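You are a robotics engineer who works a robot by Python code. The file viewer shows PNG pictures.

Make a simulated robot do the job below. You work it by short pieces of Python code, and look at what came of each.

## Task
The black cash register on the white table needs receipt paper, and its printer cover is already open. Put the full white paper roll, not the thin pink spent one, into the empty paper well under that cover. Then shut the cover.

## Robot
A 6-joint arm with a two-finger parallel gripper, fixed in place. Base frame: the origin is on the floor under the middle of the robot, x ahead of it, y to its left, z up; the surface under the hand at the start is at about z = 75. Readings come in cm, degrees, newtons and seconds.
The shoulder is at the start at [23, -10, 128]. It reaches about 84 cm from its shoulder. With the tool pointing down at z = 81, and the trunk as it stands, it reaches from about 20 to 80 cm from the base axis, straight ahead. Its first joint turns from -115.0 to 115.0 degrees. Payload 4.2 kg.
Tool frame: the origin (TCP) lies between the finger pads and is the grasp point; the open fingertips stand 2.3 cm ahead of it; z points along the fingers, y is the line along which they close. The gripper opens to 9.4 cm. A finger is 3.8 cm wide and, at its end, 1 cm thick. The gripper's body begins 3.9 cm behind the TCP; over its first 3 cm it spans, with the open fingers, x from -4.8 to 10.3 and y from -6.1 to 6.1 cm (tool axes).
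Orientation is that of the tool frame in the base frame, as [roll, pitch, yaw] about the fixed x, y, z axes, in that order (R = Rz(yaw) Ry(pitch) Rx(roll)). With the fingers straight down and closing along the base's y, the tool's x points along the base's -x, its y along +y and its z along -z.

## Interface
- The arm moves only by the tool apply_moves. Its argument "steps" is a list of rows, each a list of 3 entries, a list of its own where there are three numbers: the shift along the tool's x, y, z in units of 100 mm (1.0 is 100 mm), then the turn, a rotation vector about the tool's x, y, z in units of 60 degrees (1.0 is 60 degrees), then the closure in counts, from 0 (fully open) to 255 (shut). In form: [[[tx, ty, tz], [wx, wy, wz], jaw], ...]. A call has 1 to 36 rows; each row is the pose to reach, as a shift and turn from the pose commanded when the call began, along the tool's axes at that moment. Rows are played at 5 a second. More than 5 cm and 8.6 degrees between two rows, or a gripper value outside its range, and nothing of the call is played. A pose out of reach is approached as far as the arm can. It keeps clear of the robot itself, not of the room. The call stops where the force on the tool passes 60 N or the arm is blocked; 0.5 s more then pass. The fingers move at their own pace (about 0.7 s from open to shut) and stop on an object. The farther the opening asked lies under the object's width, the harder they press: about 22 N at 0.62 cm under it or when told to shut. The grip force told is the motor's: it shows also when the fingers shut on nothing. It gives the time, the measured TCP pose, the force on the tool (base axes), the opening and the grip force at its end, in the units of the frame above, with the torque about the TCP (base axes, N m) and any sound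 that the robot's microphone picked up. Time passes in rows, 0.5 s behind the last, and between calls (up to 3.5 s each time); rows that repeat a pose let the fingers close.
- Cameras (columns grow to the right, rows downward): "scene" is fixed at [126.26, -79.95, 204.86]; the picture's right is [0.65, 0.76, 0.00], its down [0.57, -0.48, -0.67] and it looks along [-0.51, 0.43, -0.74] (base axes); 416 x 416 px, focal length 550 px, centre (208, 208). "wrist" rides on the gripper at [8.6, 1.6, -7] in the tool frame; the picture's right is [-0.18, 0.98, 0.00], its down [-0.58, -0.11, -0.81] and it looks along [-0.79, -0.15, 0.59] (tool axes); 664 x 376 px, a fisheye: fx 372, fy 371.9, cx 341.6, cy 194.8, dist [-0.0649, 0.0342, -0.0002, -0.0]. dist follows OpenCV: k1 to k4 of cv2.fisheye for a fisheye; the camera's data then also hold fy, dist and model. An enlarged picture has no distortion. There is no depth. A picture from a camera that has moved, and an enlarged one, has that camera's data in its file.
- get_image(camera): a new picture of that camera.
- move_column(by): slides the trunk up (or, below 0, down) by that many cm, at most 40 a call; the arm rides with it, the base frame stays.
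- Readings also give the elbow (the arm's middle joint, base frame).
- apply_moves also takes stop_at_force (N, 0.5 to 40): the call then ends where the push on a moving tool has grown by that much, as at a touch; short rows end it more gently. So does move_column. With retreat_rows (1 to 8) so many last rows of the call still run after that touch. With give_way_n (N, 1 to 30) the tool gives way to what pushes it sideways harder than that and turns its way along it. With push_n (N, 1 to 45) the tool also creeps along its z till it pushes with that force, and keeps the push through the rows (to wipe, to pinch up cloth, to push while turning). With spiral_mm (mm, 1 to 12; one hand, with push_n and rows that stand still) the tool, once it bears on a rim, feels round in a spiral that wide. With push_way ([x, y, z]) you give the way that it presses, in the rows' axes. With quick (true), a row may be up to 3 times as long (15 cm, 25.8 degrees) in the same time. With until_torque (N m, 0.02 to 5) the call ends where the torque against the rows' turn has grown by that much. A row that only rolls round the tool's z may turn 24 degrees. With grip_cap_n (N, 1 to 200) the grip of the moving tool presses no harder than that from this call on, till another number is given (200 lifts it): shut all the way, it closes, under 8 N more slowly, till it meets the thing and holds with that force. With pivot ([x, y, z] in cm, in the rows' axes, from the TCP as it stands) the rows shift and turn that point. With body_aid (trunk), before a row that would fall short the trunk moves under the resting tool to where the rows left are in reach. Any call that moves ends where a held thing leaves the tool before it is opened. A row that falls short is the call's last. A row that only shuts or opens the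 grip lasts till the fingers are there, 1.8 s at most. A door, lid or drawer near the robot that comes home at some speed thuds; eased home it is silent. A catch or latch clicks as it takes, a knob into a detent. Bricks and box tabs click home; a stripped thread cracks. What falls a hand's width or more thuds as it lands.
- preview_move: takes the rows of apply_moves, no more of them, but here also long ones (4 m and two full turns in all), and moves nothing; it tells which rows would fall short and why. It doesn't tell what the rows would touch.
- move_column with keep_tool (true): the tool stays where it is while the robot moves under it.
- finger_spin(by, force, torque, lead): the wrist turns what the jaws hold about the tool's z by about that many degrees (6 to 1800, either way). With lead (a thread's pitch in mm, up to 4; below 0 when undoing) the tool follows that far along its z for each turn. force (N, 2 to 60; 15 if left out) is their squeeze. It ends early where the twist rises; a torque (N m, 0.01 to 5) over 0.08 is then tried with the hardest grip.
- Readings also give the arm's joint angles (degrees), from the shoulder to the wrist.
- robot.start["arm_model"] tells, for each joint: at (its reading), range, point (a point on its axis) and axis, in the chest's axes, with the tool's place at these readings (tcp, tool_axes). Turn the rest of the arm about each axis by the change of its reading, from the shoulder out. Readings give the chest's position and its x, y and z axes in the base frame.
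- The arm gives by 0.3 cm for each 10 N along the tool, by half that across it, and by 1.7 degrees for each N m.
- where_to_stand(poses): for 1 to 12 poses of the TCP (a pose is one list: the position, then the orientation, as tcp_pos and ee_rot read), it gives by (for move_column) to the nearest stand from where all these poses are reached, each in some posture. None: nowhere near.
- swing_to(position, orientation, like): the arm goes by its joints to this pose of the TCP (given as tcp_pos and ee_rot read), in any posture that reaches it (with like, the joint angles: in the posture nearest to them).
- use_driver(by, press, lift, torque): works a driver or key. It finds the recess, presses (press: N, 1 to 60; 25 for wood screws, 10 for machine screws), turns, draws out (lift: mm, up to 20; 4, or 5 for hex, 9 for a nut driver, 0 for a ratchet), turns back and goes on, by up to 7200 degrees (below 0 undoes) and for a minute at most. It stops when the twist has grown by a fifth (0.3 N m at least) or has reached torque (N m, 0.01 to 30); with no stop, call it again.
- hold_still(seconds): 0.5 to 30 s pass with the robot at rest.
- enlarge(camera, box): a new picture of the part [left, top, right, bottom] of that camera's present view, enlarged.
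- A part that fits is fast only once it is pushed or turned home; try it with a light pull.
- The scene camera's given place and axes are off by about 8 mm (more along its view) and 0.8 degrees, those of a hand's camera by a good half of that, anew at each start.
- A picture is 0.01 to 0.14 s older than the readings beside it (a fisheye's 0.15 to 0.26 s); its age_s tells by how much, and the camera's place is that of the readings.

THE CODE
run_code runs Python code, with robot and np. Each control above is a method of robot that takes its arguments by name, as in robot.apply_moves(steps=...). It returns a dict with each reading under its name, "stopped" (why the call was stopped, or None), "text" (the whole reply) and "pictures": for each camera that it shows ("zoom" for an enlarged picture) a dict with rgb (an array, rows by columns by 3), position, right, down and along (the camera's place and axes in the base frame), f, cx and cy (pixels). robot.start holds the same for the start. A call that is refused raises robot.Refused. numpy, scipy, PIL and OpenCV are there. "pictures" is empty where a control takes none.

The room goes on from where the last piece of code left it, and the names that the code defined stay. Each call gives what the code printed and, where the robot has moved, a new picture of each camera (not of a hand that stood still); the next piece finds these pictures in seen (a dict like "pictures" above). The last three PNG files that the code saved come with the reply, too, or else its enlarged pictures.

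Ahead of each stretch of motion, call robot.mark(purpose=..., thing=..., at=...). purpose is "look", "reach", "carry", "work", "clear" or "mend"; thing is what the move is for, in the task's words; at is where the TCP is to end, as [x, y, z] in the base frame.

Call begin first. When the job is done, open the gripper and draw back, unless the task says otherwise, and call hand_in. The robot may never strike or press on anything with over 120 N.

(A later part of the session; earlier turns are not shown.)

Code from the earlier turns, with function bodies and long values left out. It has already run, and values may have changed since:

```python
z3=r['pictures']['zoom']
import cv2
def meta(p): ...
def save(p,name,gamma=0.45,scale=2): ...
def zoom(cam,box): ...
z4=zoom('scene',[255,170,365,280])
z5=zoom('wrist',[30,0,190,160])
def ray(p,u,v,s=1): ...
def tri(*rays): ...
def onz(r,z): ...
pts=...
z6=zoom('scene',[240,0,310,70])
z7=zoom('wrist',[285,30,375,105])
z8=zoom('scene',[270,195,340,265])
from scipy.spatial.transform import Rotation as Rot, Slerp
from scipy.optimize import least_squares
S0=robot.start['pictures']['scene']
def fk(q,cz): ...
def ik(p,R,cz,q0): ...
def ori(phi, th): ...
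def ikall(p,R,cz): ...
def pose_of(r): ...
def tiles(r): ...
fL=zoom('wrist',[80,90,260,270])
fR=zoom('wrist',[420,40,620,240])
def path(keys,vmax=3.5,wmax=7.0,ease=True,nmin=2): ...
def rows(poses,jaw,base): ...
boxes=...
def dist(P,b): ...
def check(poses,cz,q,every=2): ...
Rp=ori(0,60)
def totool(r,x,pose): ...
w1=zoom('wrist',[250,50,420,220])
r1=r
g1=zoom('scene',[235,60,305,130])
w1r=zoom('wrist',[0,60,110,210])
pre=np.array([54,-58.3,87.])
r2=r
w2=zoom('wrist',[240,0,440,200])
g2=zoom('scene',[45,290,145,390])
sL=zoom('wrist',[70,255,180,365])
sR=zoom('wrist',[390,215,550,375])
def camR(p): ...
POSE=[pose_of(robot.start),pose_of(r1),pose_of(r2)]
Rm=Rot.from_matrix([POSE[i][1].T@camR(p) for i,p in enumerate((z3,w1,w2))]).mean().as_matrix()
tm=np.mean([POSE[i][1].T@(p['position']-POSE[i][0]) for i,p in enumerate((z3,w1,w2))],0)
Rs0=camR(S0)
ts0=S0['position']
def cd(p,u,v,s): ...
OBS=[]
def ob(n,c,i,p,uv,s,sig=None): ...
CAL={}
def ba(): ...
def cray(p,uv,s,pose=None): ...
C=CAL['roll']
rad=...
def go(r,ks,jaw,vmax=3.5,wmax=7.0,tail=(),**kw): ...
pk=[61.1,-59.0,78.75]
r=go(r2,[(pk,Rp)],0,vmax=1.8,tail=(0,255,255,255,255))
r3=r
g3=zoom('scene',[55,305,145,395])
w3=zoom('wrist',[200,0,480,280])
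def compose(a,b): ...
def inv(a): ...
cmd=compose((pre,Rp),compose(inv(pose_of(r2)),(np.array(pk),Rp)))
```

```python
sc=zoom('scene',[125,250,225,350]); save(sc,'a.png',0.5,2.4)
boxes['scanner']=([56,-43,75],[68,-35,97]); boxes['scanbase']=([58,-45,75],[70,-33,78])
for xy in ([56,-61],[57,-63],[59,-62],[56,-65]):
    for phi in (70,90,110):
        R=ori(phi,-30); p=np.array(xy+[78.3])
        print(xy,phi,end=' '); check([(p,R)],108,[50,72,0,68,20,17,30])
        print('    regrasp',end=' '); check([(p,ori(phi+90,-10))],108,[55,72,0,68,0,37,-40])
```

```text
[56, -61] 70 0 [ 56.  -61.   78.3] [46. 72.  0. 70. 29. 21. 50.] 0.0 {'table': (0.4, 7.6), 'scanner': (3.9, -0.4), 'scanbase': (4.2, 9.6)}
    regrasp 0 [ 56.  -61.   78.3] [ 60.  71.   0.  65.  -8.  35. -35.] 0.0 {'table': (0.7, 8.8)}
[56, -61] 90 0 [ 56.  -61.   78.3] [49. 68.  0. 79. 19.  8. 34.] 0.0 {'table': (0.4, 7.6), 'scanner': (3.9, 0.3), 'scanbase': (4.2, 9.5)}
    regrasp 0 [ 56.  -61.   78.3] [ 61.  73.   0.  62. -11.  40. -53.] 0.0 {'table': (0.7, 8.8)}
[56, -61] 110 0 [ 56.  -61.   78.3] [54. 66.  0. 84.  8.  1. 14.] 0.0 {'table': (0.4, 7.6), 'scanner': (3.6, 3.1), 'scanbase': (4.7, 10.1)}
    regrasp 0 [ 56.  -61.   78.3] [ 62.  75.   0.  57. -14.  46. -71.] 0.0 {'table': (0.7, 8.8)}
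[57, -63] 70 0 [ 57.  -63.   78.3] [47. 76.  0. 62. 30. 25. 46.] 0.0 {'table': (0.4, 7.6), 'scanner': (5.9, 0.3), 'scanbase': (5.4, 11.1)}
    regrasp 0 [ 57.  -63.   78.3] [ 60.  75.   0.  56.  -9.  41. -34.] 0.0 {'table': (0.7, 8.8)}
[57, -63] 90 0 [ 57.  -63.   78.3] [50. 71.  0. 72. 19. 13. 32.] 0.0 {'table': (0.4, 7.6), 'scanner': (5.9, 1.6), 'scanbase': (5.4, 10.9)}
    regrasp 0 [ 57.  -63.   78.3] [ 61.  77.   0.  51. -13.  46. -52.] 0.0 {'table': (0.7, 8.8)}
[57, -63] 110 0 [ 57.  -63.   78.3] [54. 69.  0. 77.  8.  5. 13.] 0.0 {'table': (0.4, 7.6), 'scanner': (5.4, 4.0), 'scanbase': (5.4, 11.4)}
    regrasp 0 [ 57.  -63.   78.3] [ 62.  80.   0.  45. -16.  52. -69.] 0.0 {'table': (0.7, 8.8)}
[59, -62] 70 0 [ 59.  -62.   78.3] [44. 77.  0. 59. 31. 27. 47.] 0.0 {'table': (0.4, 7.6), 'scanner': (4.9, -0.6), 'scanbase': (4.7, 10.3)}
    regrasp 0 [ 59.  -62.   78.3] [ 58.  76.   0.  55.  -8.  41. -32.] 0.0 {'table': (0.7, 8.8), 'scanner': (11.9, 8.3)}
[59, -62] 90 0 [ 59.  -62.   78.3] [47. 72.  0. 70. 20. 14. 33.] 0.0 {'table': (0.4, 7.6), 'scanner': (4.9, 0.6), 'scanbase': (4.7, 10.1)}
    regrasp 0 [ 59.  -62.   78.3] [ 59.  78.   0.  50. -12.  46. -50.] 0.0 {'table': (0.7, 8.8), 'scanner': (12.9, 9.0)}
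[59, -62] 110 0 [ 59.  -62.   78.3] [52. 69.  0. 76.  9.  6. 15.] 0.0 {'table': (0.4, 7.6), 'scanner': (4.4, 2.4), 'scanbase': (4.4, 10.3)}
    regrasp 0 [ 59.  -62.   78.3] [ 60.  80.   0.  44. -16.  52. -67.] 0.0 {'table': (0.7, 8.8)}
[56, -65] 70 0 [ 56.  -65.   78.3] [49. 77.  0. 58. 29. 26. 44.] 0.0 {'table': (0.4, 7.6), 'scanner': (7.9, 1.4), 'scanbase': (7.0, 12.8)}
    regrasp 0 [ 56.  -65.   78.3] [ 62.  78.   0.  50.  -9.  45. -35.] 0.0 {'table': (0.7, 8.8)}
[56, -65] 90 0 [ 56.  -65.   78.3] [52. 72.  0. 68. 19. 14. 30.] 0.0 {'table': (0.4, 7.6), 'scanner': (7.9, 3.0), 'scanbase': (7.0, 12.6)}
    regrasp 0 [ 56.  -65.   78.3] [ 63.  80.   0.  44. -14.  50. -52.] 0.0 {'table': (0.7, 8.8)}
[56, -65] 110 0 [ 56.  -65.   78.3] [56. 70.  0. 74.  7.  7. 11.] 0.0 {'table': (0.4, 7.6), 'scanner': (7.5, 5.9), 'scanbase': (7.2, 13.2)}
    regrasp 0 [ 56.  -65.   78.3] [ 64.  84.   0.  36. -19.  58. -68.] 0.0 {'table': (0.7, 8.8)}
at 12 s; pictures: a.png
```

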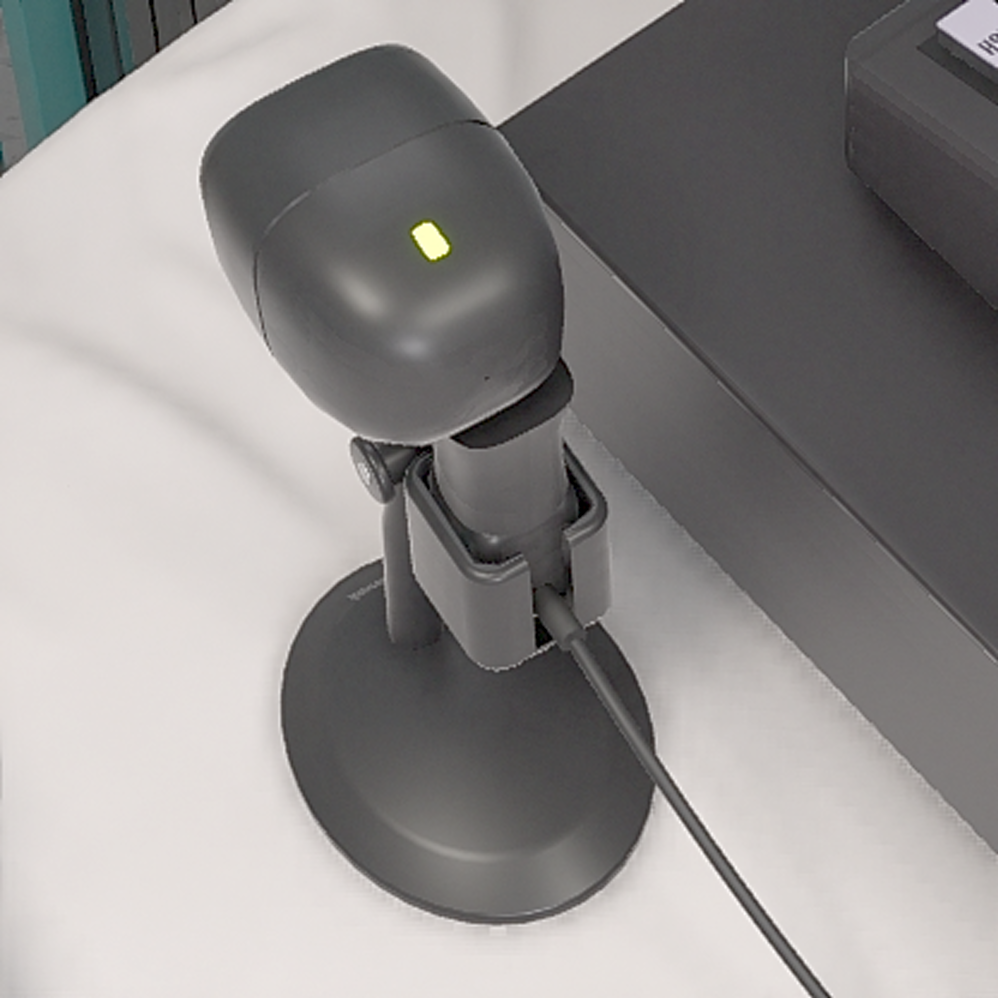

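```python
p3,R3=pose_of(r3)
rc=R3.T@(np.array([61.86,-59.0,77.82])-p3); ra=R3.T@np.array([0,0,1.]); print(rc,ra)
def rollmin(p,R):
    c=p+R@rc; a=R@ra; return c[2]-2.85*abs(a[2])-2.69*np.sqrt(max(0,1-a[2]**2))
Rl=ori(113,-29.5); pl=np.array([55.3,-62,78.2]); print('bottom',rollmin(pl,Rl),Rl@ra)
qa=np.array(r3['joint angles']); qb,_=ik(pl+[0,0,1],Rl,108,[55,70,0,75,8,5,13])
mids=[]
for t,h in ((.12,2.6),(.35,4.5),(.6,4.5),(.85,3.2)):
    pp,RR,_=fk(qa+(qb-qa)*t,108); pm=p3+(pl-p3)*t+[0,0,h]; mids.append((pm,RR))
P2=path([cmd]+mids+[(pl+[0,0,.9],Rl)],2.5,7.5)
check(P2,108,qa); print(np.array([rollmin(*x) for x in P2]))
print(robot.preview_move(steps=rows(P2,255,cmd))['text'])
```

```text
[-0.66  0.03  0.98] [ 0.87 -0.   -0.49]
bottom 74.98003455257474 [-0.39  0.92 -0.  ]
0 [ 61.04 -59.04  79.35] [ 71.  82.   0.  65. -55.   3. 126.] 0.0 {'table': (1.3, 4.8), 'scanbase': (8.2, 11.7)}
2 [ 60.66 -59.3   81.21] [ 71.  76.   0.  71. -49.   3. 114.] 0.0 {'table': (2.2, 7.3), 'scanbase': (8.6, 12.8)}
4 [ 60.07 -59.62  82.56] [ 69.  71.   0.  75. -43.   4. 102.] 0.0 {'table': (2.6, 9.5)}
6 [ 59.39 -59.95  83.09] [ 68.  67.   0.  79. -37.   4.  89.] 0.0 {'table': (2.6, 10.6), 'scanner': (7.2, 11.1)}
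8 [ 58.73 -60.27  83.2 ] [ 66.  65.   0.  81. -31.   5.  77.] 0.0 {'table': (2.5, 11.3), 'scanner': (5.9, 10.9)}
10 [ 58.1  -60.59  83.1 ] [ 65.  63.   0.  83. -24.   5.  64.] 0.0 {'table': (2.7, 11.7), 'scanner': (5.1, 10.5), 'scanbase': (8.9, 14.9)}
12 [ 57.48 -60.9   82.88] [ 63.  62.   0.  84. -17.   5.  52.] 0.0 {'table': (2.6, 11.8), 'scanner': (5.1, 9.8), 'scanbase': (7.2, 14.8)}
14 [ 56.86 -61.22  82.45] [ 61.  62.   0.  84. -11.   5.  40.] 0.0 {'table': (2.5, 11.7), 'scanner': (5.3, 8.9), 'scanbase': (7.0, 14.5)}
16 [ 56.23 -61.53  81.55] [59. 62.  0. 85. -4.  4. 27.] 0.0 {'table': (2.2, 10.9), 'scanner': (4.6, 7.6), 'scanbase': (6.2, 13.6)}
18 [ 55.61 -61.84  80.01] [57. 64.  0. 84.  2.  3. 15.] 0.0 {'table': (1.5, 9.4), 'scanner': (4.6, 6.0), 'scanbase': (5.5, 12.4)}
20 [ 55.3 -62.   79.1] [56. 66.  0. 83.  6.  2. 10.] 0.0 {'table': (1.2, 8.4), 'scanner': (5.1, 5.0), 'scanbase': (6.2, 11.7)}
[75.33 75.92 76.73 77.34 77.75 78.01 78.18 78.3  78.4  78.48 78.56 78.64 78.69 78.69 78.62 78.43 78.08 77.48 76.73 76.17 75.88]
every row is in reach
at 12 s; pictures: scene, wrist
```

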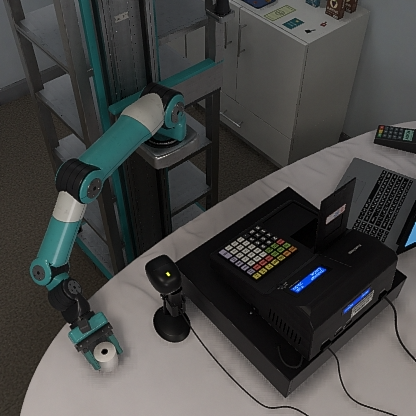

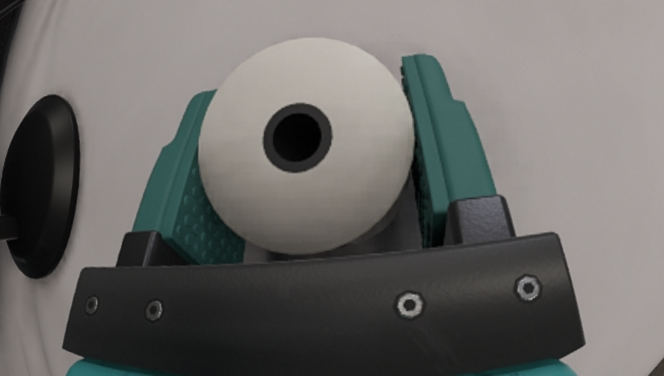

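```python
def play(P,J,**kw):
    global cmd
    out=robot.apply_moves(steps=rows(P,J,cmd),**kw); print(len(P),'rows; stopped:',out['stopped']); print(out['text'])
    cmd=P[-1] if not out['stopped'] else pose_of(out)
    return out
def go(ks,jaw,vmax=3.5,wmax=7.0,tail=(),**kw):
    P=path([cmd]+[(np.array(p,float),R) for p,R in ks],vmax,wmax)
    J=list(np.broadcast_to(jaw(len(P)) if callable(jaw) else jaw,(len(P),)))+list(tail)
    return play(P+[P[-1]]*len(tail),J,**kw)
robot.mark(purpose='carry',thing='full white paper roll',at=pl.tolist())
r4=play(P2,255)
print('roll bottom',rollmin(*pose_of(r4)),pose_of(r4)[1]@ra)
w4=zoom('wrist',[200,0,480,280]); save(w4,'a.png',1,1.5)
g4=zoom('scene',[35,295,135,395]); save(g4,'b.png',0.7,2.4)
```

```text
21 rows; stopped: None
time: 16.7
tcp_pos: [55.39, -61.95, 79.02]
ee_rot: [180.0, 29.5, 113.1]
ft_force: [0.6, 0.2, -1.3]
wrist_torque: [0.01, 0.03, 0.0]
gripper_width: 5.36
grip_force: 21.8
joint angles: [55.8, 65.9, 0.0, 82.8, 5.4, 2.2, 9.4]
elbow: [41.78, -37.53, 118.78]
joints allow a turn about the tool's z of: [160.0, -180.0]
trunk travel left (down, up): [-67.5, 31.5]
chest position: [23.05, 0.02, 107.9]
chest axes: [[1.0, 0.0, -0.0001], [0.0, 1.0, 0.0002], [0.0001, -0.0002, 1.0]]
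roll bottom 75.80003455257473 [-0.39  0.92 -0.  ]
at 17 s; pictures: scene, wrist, a.png, b.png
```

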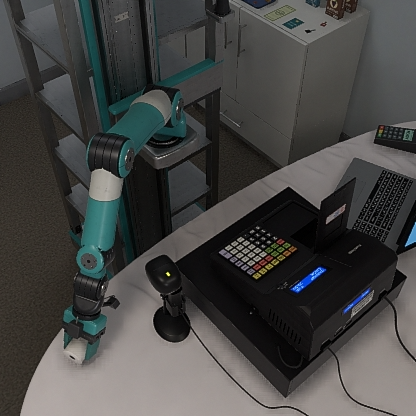

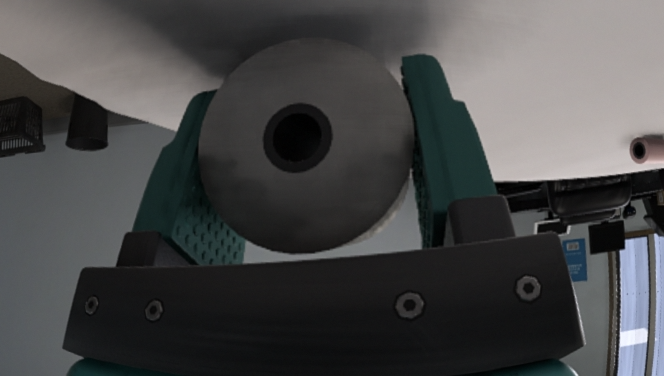

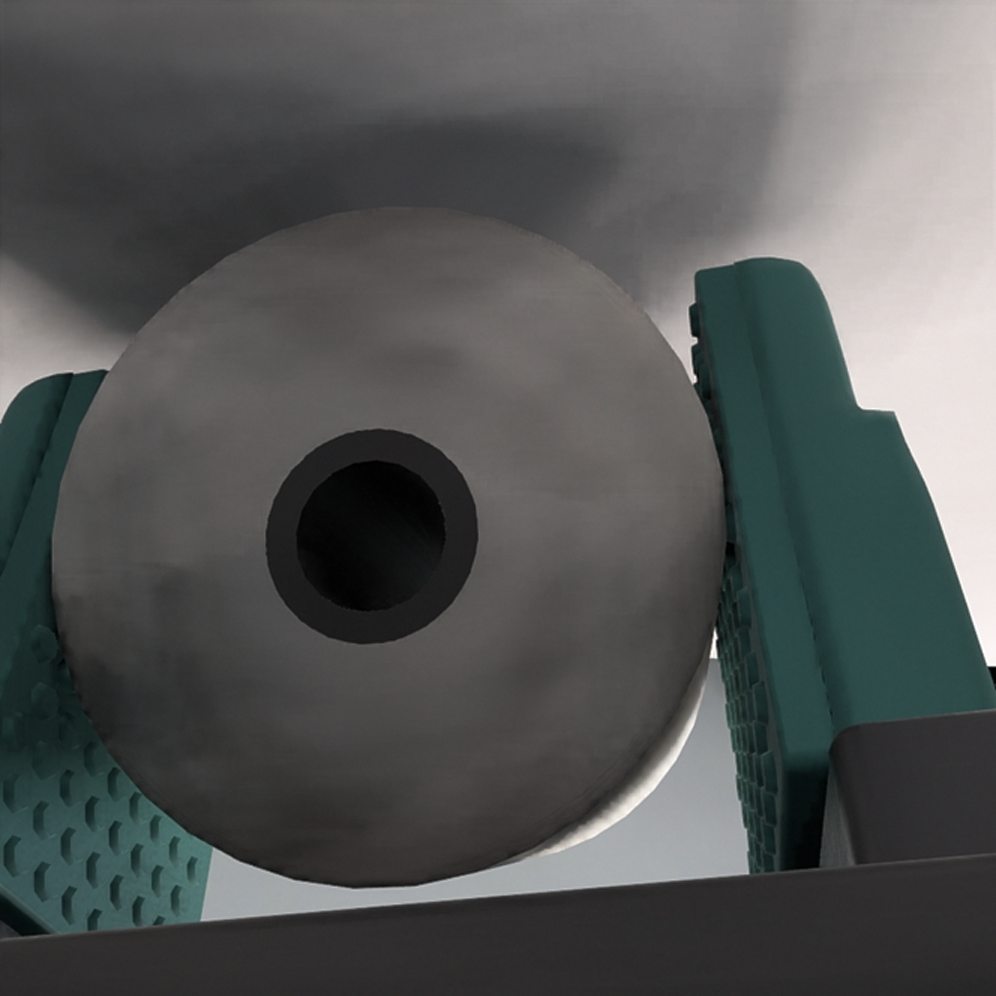

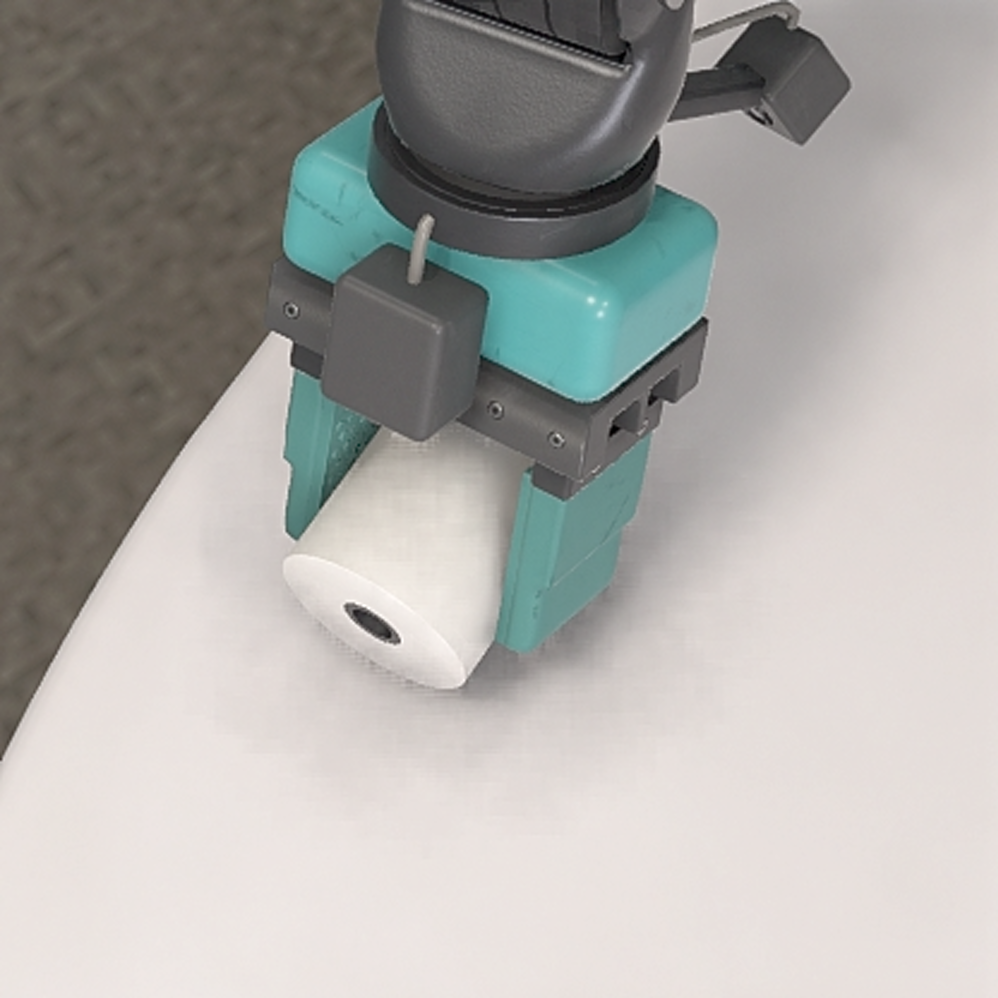

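```python
P=[(cmd[0]-[0,0,d],cmd[1]) for d in (.25,.45,.6,.72,.82,.92,1.0)]
r5=play(P,255,stop_at_force=2.5)
print('roll bottom',rollmin(*pose_of(r5)))
if r5['ft_force'][2]>0.3:
    robot.mark(purpose='clear',thing='full white paper roll',at=cmd[0].tolist())
    r6=play([cmd]*4,[112,100,85,70])
    g5=zoom('scene',[45,325,115,395]); save(g5,'b.png',0.9,2.4)
    w5=zoom('wrist',[200,0,480,280]); save(w5,'a.png',1,1.5)
```

```text
7 rows; stopped: stopped in row 7: the force on the tool changed by as much as was asked; the commanded pose now lies on the row's line, as far along as the tool got
time: 18.6
tcp_pos: [55.36, -61.87, 78.25]
ee_rot: [179.9, 29.6, 113.0]
ft_force: [-0.4, 0.9, 0.5]
wrist_torque: [0.04, 0.01, -0.02]
gripper_width: 5.36
grip_force: 22.0
joint angles: [55.9, 66.8, 0.0, 82.4, 5.4, 1.6, 9.5]
elbow: [41.57, -37.79, 118.47]
joints allow a turn about the tool's z of: [160.0, -180.0]
trunk travel left (down, up): [-67.5, 31.5]
chest position: [23.04, 0.03, 107.9]
chest axes: [[1.0, 0.0, 0.0], [0.0, 1.0, 0.0001], [0.0, -0.0001, 1.0]]
stopped in row 7: the force on the tool changed by as much as was asked; the commanded pose now lies on the row's line, as far along as the tool got
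roll bottom 75.02695660228225
4 rows; stopped: None
time: 20.1
tcp_pos: [55.37, -61.9, 78.29]
ee_rot: [179.9, 29.6, 113.0]
ft_force: [0.4, -0.7, -0.2]
mean force: [0.18, -0.19, 0.15]
wrist_torque: [0.0, 0.02, 0.01]
gripper_width: 6.78
grip_force: 0.1
joint angles: [55.9, 66.8, 0.0, 82.3, 5.4, 1.8, 9.5]
elbow: [41.63, -37.87, 118.33]
joints allow a turn about the tool's z of: [160.0, -180.0]
trunk travel left (down, up): [-67.5, 31.5]
chest position: [23.04, 0.03, 107.9]
chest axes: [[1.0, 0.0, 0.0], [0.0, 1.0, 0.0001], [0.0, -0.0001, 1.0]]
at 20 s; pictures: scene, wrist, b.png, a.png
```

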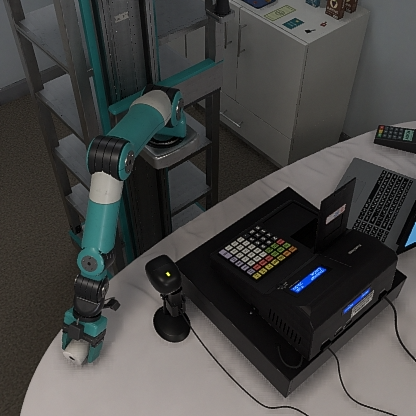

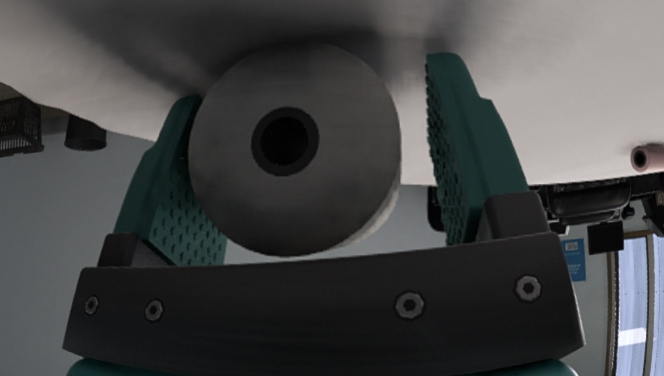

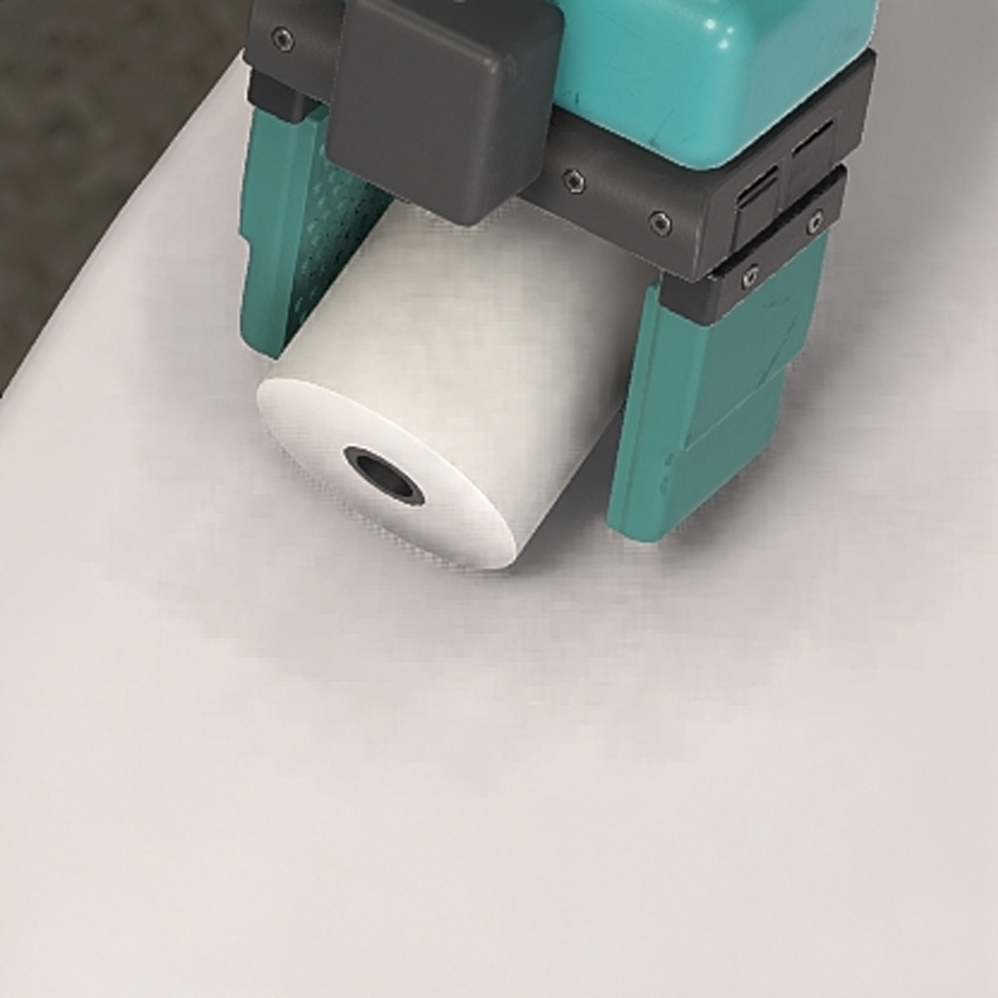

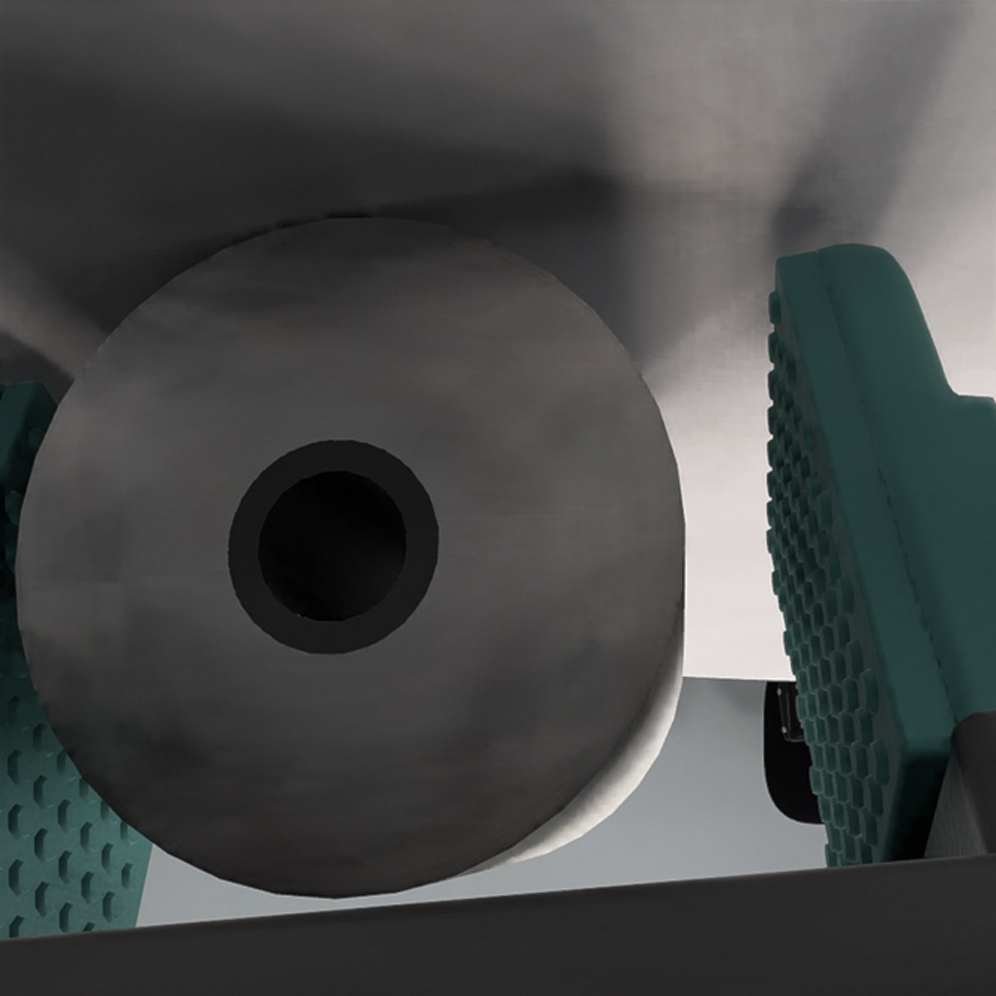

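```python
w6=zoom('wrist',[200,0,480,280]); save(w6,'a.png',1,1.5)
def hole(p,guess,thr=14):
    g=cv2.GaussianBlur(p['rgb'].mean(2).astype(np.float32),(0,0),1.5)
    n,lab,st,ce=cv2.connectedComponentsWithStats((g<thr).astype(np.uint8))
    k=lab[int(guess[1]/1.5),int(guess[0]/1.5)]; return ce[k]*1.5,st[k]
print(hole(w5,(333,546)),hole(w6,(333,546)))
print(robot.get_image(camera='wrist')['text'])
```

```text
(array([328.09, 542.06]), array([ 173,  314,   97,  100, 7035], dtype=int32)) (array([326.69, 540.3 ]), array([ 173,  314,   97,   99, 6612], dtype=int32))
taken
at 20 s; pictures: a.png
```

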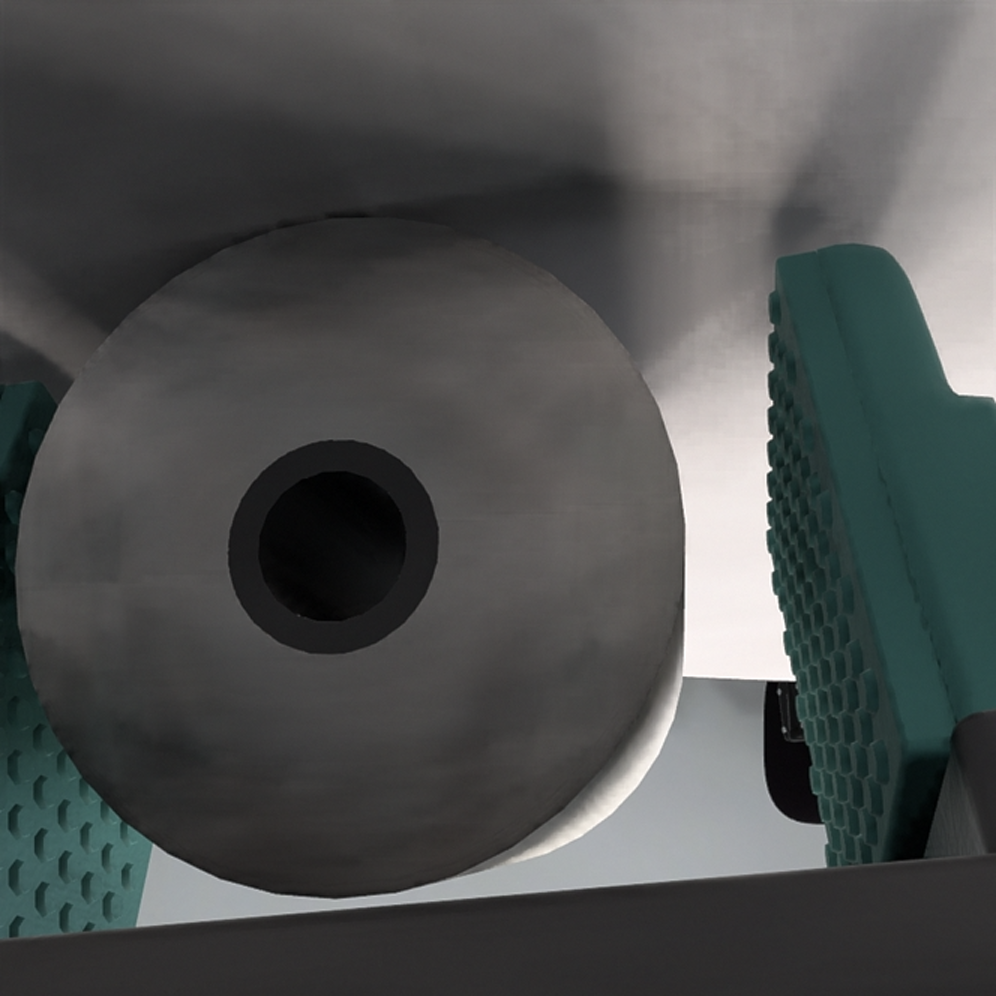

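```python
e1=onz(cray(w6,(334,547),1.5,pose_of(r6)),77.69); e2=onz(cray(g5,(385,476),2.4),77.69)
p6,R6=pose_of(r6); o,d=cray(w6,(334,547),1.5,(p6,R6)); a6=R6@ra; c6=p6+R6@rc
e1=o+d*((c6+2.85*a6-o)@a6)/(d@a6)
print(e1,e2,np.linalg.norm(e1-e2),np.degrees(np.arctan2(*(e1-e2)[[1,0]])),c6)
cen=(e1+e2)/2; cen[2]=77.69; az=113.
Rg=ori(az+90,-6); pg=cen-Rg[:,2]*1.4; print(cen,pg)
ks=[(cmd[0]+[0,0,3.2],ori(118,-26)),(cen+[0,0,6],ori(158,-14)),(pg-Rg[:,2]*2.8,ori(198,-7)),(pg,Rg)]
P3=path([cmd]+ks,1.8,7.5)
check(P3,108,r6['joint angles'])
J3=np.maximum(0,70-25*np.arange(1,len(P3)+1))
ax=np.array([np.cos(np.radians(az)),np.sin(np.radians(az)),0])
def cyl(P,c,a):
    v=P-c; s=v@a; rr=np.linalg.norm(v-np.outer(s,a),axis=1)
    return np.hypot(np.maximum(0,abs(s)-2.85),np.maximum(0,rr-2.69)).min()
def fing(j):
    h=4.7*(1-j/255); return np.array([[x,s*h,z] for x in np.linspace(-1.9,1.9,7) for z in np.linspace(-3.9,2.3,9) for s in(-1,1)]+[[x,y,-3.9] for x in np.linspace(-2.6,2.6,7) for y in np.linspace(-5,5,9)])
print(np.array([cyl(fing(j)@R.T+p,cen,ax) for (p,R),j in zip(P3,J3)]))
print(robot.preview_move(steps=rows(P3,J3,cmd))['text'])
```

```text
[ 54.4  -60.37  77.81] [ 56.61 -65.67  77.69] 5.7405569239256655 112.64229788145197 [ 55.82 -62.86  77.76]
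[ 55.5  -63.02  77.69] [ 55.37 -63.08  79.08]
0 [ 55.36 -61.86  78.82] [56. 66.  0. 83.  5.  3.  9.] 0.0 {'table': (0.9, 8.2), 'scanner': (5.2, 5.1), 'scanbase': (6.2, 11.5)}
2 [ 55.36 -61.88  81.63] [57. 62.  0. 83.  2.  9.  3.] 0.0 {'table': (3.7, 11.3), 'scanner': (6.2, 7.2), 'scanbase': (7.4, 14.1)}
4 [ 55.45 -62.19  83.28] [ 60.  62.   0.  79.  -4.  18. -11.] 0.0 {'table': (5.3, 13.2)}
6 [ 55.54 -62.66  83.67] [ 61.  63.   0.  73.  -8.  28. -23.] 0.0 {'table': (5.8, 13.9)}
8 [ 55.48 -63.07  83.71] [ 62.  66.   0.  66. -11.  37. -35.] 0.0 {'table': (6.0, 14.1)}
10 [ 55.25 -63.25  83.84] [ 63.  68.   0.  61. -13.  44. -48.] 0.0 {'table': (6.2, 14.3)}
12 [ 55.06 -63.26  83.23] [ 63.  70.   0.  57. -12.  49. -61.] 0.0 {'table': (5.6, 13.8)}
14 [ 55.19 -63.14  80.79] [ 62.  75.   0.  52. -11.  52. -73.] 0.0 {'table': (3.3, 11.4)}
16 [ 55.37 -63.08  79.08] [ 61.  77.   0.  50. -10.  52. -77.] 0.0 {'table': (1.6, 9.7)}
[0.82 1.28 1.87 2.29 2.44 2.36 2.19 2.03 1.94 1.87 1.88 1.82 1.7  1.62 1.74 1.82 1.85]
every row is in reach
at 20 s; pictures: scene, wrist
```

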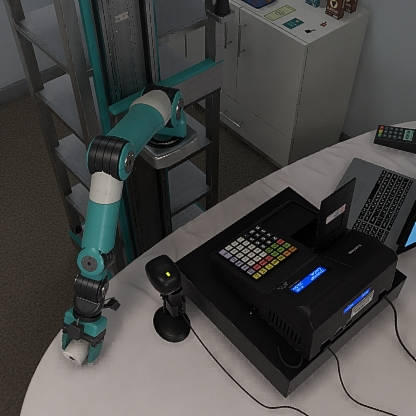

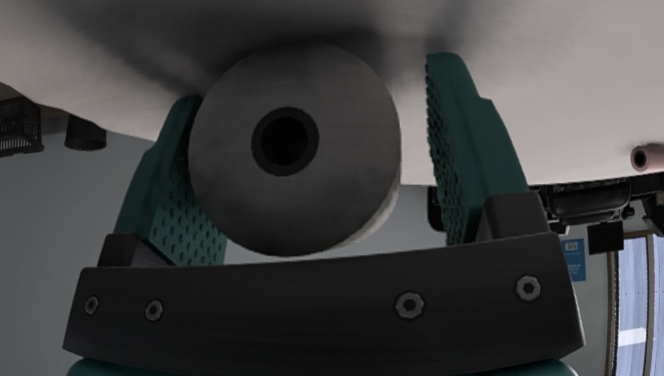

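```python
robot.mark(purpose='reach',thing='full white paper roll',at=pg.tolist())
r7=play(P3+[P3[-1]]*5,list(J3)+[40,80,255,255,255])
g7=zoom('scene',[35,310,115,390]); save(g7,'b.png',0.9,2.4)
w7=zoom('wrist',[170,0,470,280]); save(w7,'a.png',1,1.5)
```

```text
22 rows; stopped: None
time: 25.6
tcp_pos: [55.37, -63.35, 79.3]
ee_rot: [179.9, 6.0, -156.7]
ft_force: [-0.3, 0.5, 0.8]
mean force: [-0.25, 0.27, 0.39]
wrist_torque: [0.04, 0.0, 0.02]
gripper_width: 5.7
grip_force: 22.0
joint angles: [61.6, 77.5, 0.0, 48.4, -10.1, 53.3, -76.7]
elbow: [39.61, -40.72, 112.07]
joints allow a turn about the tool's z of: [250.0, -90.0]
trunk travel left (down, up): [-67.5, 31.5]
chest position: [23.04, 0.03, 107.9]
chest axes: [[1.0, 0.0, 0.0], [0.0, 1.0, 0.0001], [0.0, -0.0001, 1.0]]
at 26 s; pictures: scene, wrist, b.png, a.png
```

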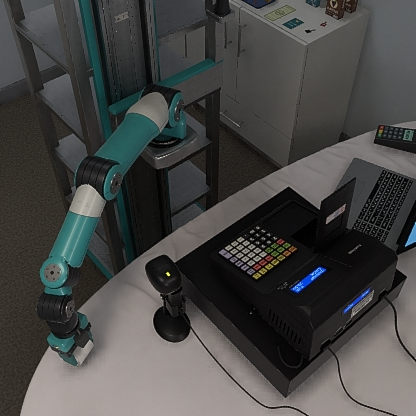

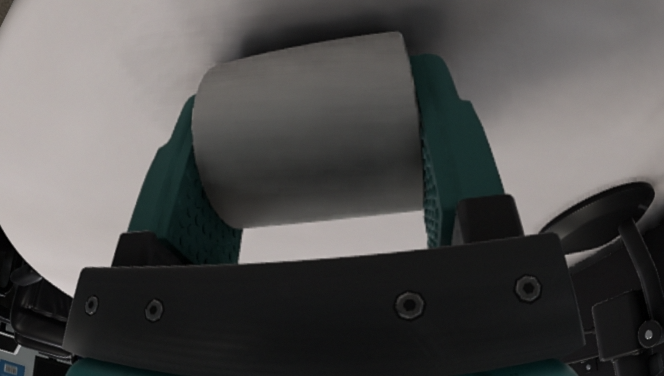

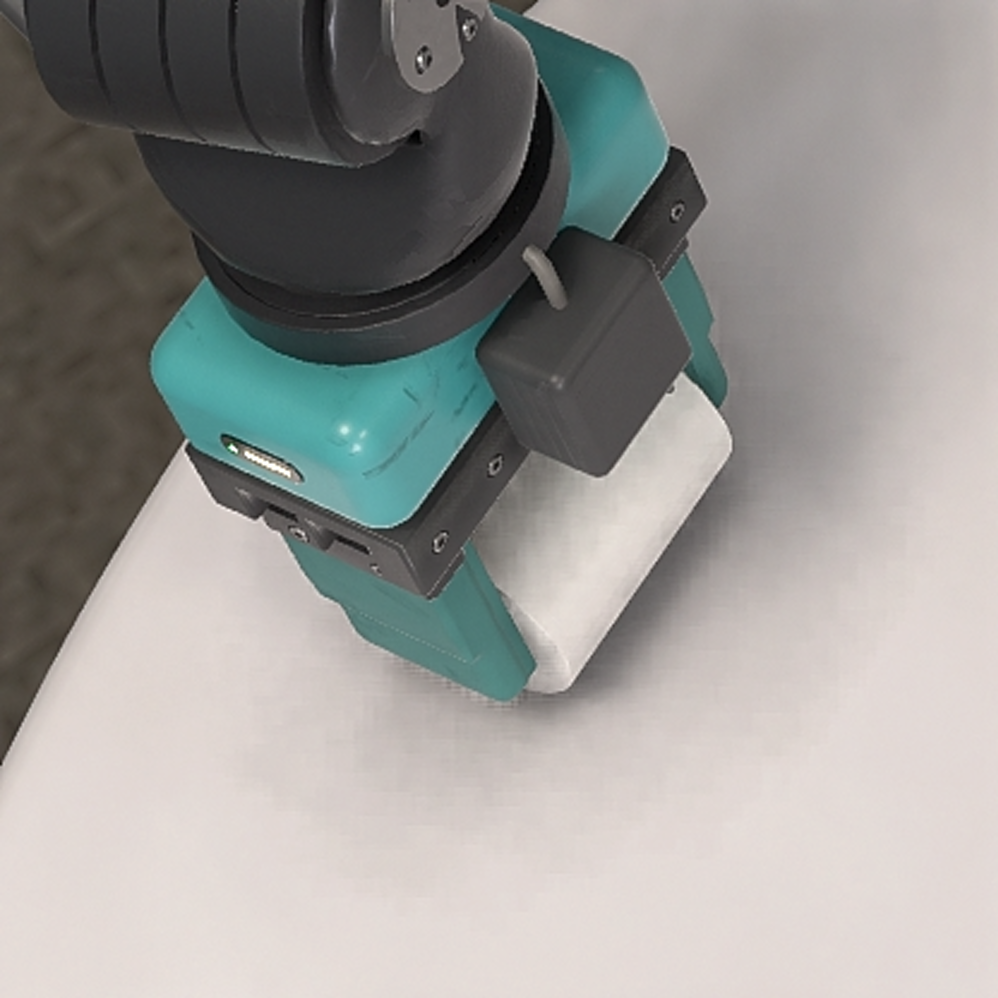

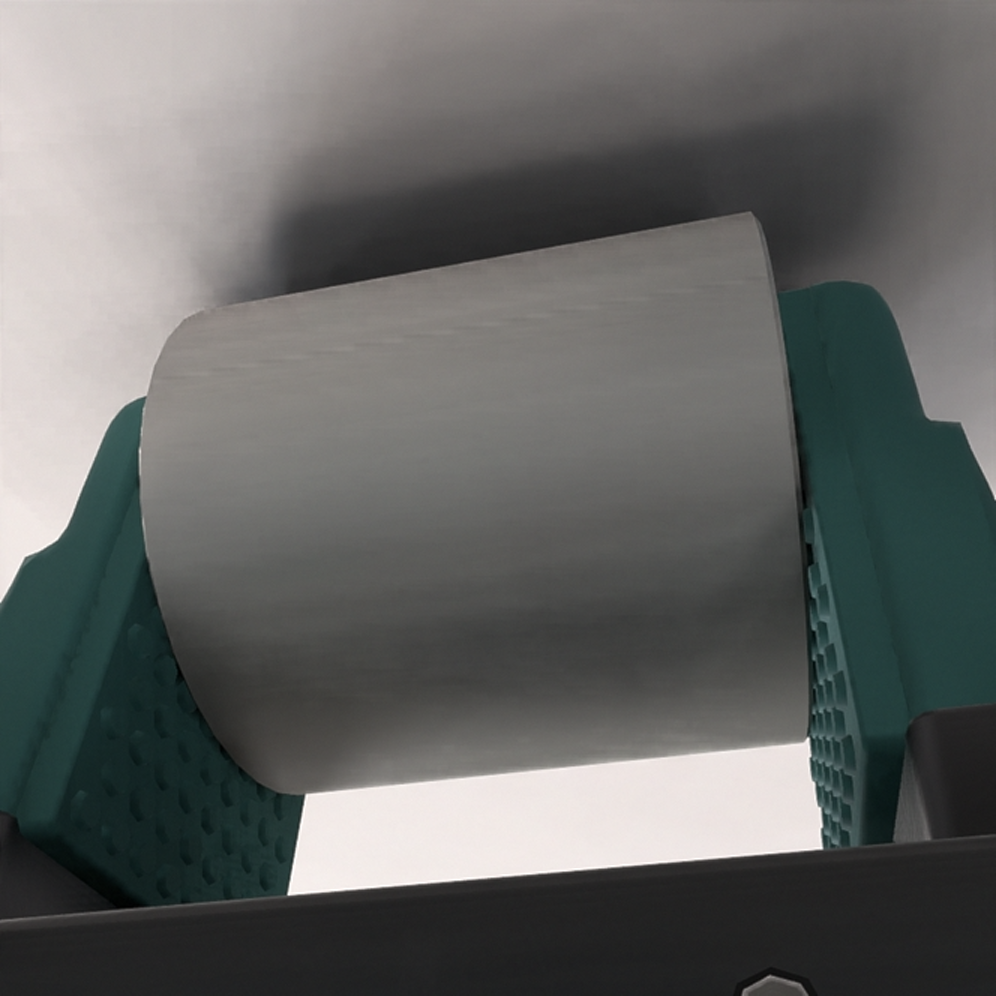

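```python
I0=(np.zeros(3),np.eye(3))
def rollintool(p,uvs):
    rs=[cray(p,uv,1.5,I0) for uv in uvs]
    def f(c):
        out=[]
        for o,d in rs:
            n=np.array([d[2],-d[0]]);n/=np.linalg.norm(n); out.append(abs(n@(c-o[[0,2]]))-2.7)
        return out
    s=least_squares(f,[0,1.5]); return s.x,s.fun
c,e=rollintool(w7,[(250,302),(700,220),(330,792),(780,744)]); print(c,e)
p7,R7=pose_of(r7); print(R7.T@(cen-p7))
def onx(r,x): o,d=r; return o+d*(x-o[0])/d[0]
print('floor',onx(cray(z8,(607,525),2.4),71.75),onx(cray(z8,(415,665),2.4),71.75),onx(cray(w1,(648,531),1.5,POSE[1]),78.69),onx(cray(z7,(795,372),1.5,POSE[0]),78.69))
rc=np.array([c[0],0,c[1]])
Rw=ori(180,-16); wc=np.array([75.22,-0.94,89.4])
above=wc+[-0.5,0,8.6]-Rw@rc; print(above)
ks=[(cmd[0]+[-.5,1,7],ori(202,-7)),(np.array([55.5,-55,102.]),ori(197,-10)),(np.array([60.,-38,108]),ori(191,-13)),(np.array([69.5,-9,105.]),ori(182,-16)),(above,Rw)]
P4=path([cmd]+ks,3.8,7)
boxes['cover']=([79.2,-7.2,95],[81,5,113.5]); boxes['reg']=([60,-27,75],[95,7,95])
check(P4,108,r7['joint angles'])
print(np.array([[dist((p+R@rc)[None],boxes[b])-3.9 for p,R in P4] for b in('scanner','reg','cover')]))
print(robot.preview_move(steps=rows(P4,255,cmd))['text'])
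```

```text
[-0.02  1.59] [-0.01  0.01  0.01 -0.01]
[-0.08  0.25  1.63]
floor [71.75  4.06 86.32] [71.75 -1.36 86.39] [78.69  3.37 86.35] [78.69  3.53 85.23]
[74.26 -0.94 99.52]
0 [ 55.27 -62.93  80.31] [ 62.  75.   0.  52. -10.  52. -76.] 0.0 {'table': (2.8, 10.9)}
2 [ 54.85 -62.01  86.44] [ 62.  66.   0.  60. -12.  53. -74.] 0.0 {'table': (8.9, 17.1)}
4 [ 54.71 -60.08  93.62] [ 62.  55.   0.  68. -14.  55. -70.] 0.0 {}
6 [ 55.17 -56.63 100.17] [ 60.  45.   0.  75. -17.  56. -64.] 0.0 {'scanner': (7.5, 14.9)}
8 [ 56.47 -51.   104.77] [ 57.  35.   0.  85. -18.  55. -57.] 0.0 {'scanner': (6.1, 15.2)}
10 [ 58.31 -44.17 107.04] [ 50.  27.   0.  95. -17.  51. -49.] 0.0 {'scanner': (7.4, 15.6)}
12 [ 60.26 -37.06 108.11] [ 42.  21.   0. 103. -15.  47. -41.] 0.0 {'scanner': (8.4, 16.5)}
14 [ 62.19 -29.88 108.65] [ 32.  16.   0. 109. -12.  44. -32.] 0.0 {'scanner': (9.0, 17.5)}
16 [ 64.24 -22.73 108.54] [ 21.  14.   0. 112.  -9.  40. -21.] 0.0 {}
18 [ 66.58 -15.74 107.47] [ 10.  15.   0. 113.  -4.  37. -11.] 0.0 {}
20 [ 69.37  -9.26 105.13] [ -1.  20.   0. 110.  -0.  34.  -1.] 0.0 {'reg': (7.4, 15.4), 'cover': (6.4, 8.1)}
22 [ 72.59  -3.59 101.54] [ -9.  29.   0. 104.   3.  31.   6.] 0.0 {'reg': (3.8, 11.8), 'cover': (3.0, 4.6)}
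24 [74.26 -0.94 99.52] [-12.  33.   0. 100.   4.  31.   9.] 0.0 {'reg': (1.8, 9.8), 'cover': (1.4, 2.9)}
[[15.96 15.64 15.05 14.24 13.13 11.64  9.75  7.88  6.17  4.94  4.66  5.21  5.66  6.13  7.46  9.51 11.97 14.63 17.36 20.07 22.76 25.4  28.06 29.89
  30.83]
 [32.24 31.94 31.38 30.58 29.48 27.99 26.21 24.09 21.59 18.9  16.2  13.63 11.38  9.62  8.54  8.26  8.11  7.72  7.05  6.05  4.71  3.03  1.11 -0.22
  -0.9 ]
 [58.76 57.94 56.77 55.57 54.27 52.79 50.86 48.32 45.23 41.84 38.32 34.76 31.2  27.67 24.17 20.72 17.34 14.06 10.96  8.11  5.69  3.9   2.25  1.14
   0.58]]
every row is in reach
at 26 s; pictures: scene, wrist
```

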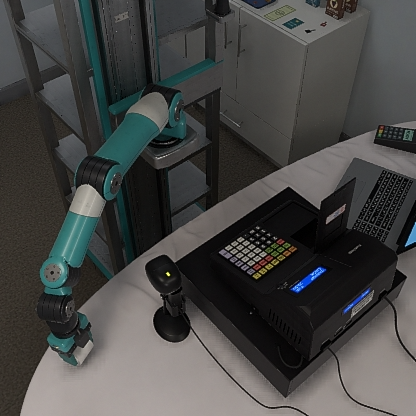

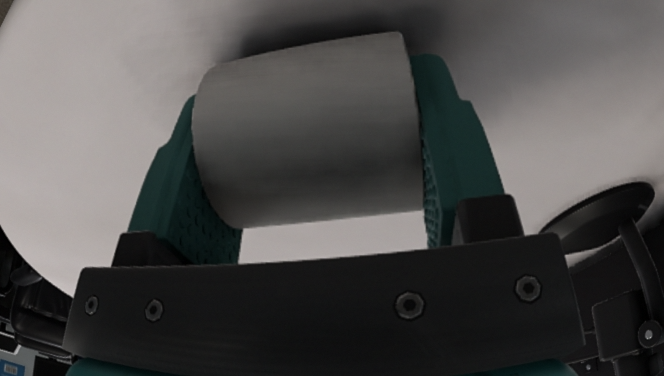

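```python
Rw=ori(180,-18); wc=np.array([75.2,-0.94,89.05])
above=wc+[-0.5,0,8.3]-Rw@rc; pin=wc-Rw@rc
ks=[(cmd[0]+[-.5,1,7],ori(202,-7)),(np.array([55.5,-55,102.]),ori(197,-10)),(np.array([60.,-38,108]),ori(191,-14)),(np.array([69.0,-9,104.5]),ori(182,-18)),(above,Rw)]
P4=path([cmd]+ks,3.6,7)
robot.mark(purpose='carry',thing='full white paper roll',at=pin.tolist())
r8=play(P4,255)
p8,R8=pose_of(r8); print(above,pin,'roll',p8+R8@rc)
g8=zoom('scene',[265,180,345,260]); save(g8,'b.png',0.45,2.4)
w8=zoom('wrist',[170,0,470,280]); save(w8,'a.png',.5,1.5)
```

```text
26 rows; stopped: None
time: 31.3
tcp_pos: [74.47, -1.26, 98.79]
ee_rot: [-179.9, 17.9, -179.7]
ft_force: [-0.1, 0.0, -0.8]
wrist_torque: [-0.02, 0.03, 0.02]
gripper_width: 5.7
grip_force: 22.0
joint angles: [-11.5, 33.4, 0.0, 101.9, 4.1, 27.0, 8.8]
elbow: [44.8, -5.52, 135.34]
joints allow a turn about the tool's z of: [160.0, -180.0]
trunk travel left (down, up): [-67.5, 31.5]
chest position: [23.05, 0.04, 107.9]
chest axes: [[1.0, 0.0, -0.0001], [0.0, 1.0, 0.0], [0.0001, 0.0, 1.0]]
[74.19 -0.94 98.85] [74.69 -0.94 90.55] roll [74.98 -1.26 97.29]
at 31 s; pictures: scene, wrist, b.png, a.png
```

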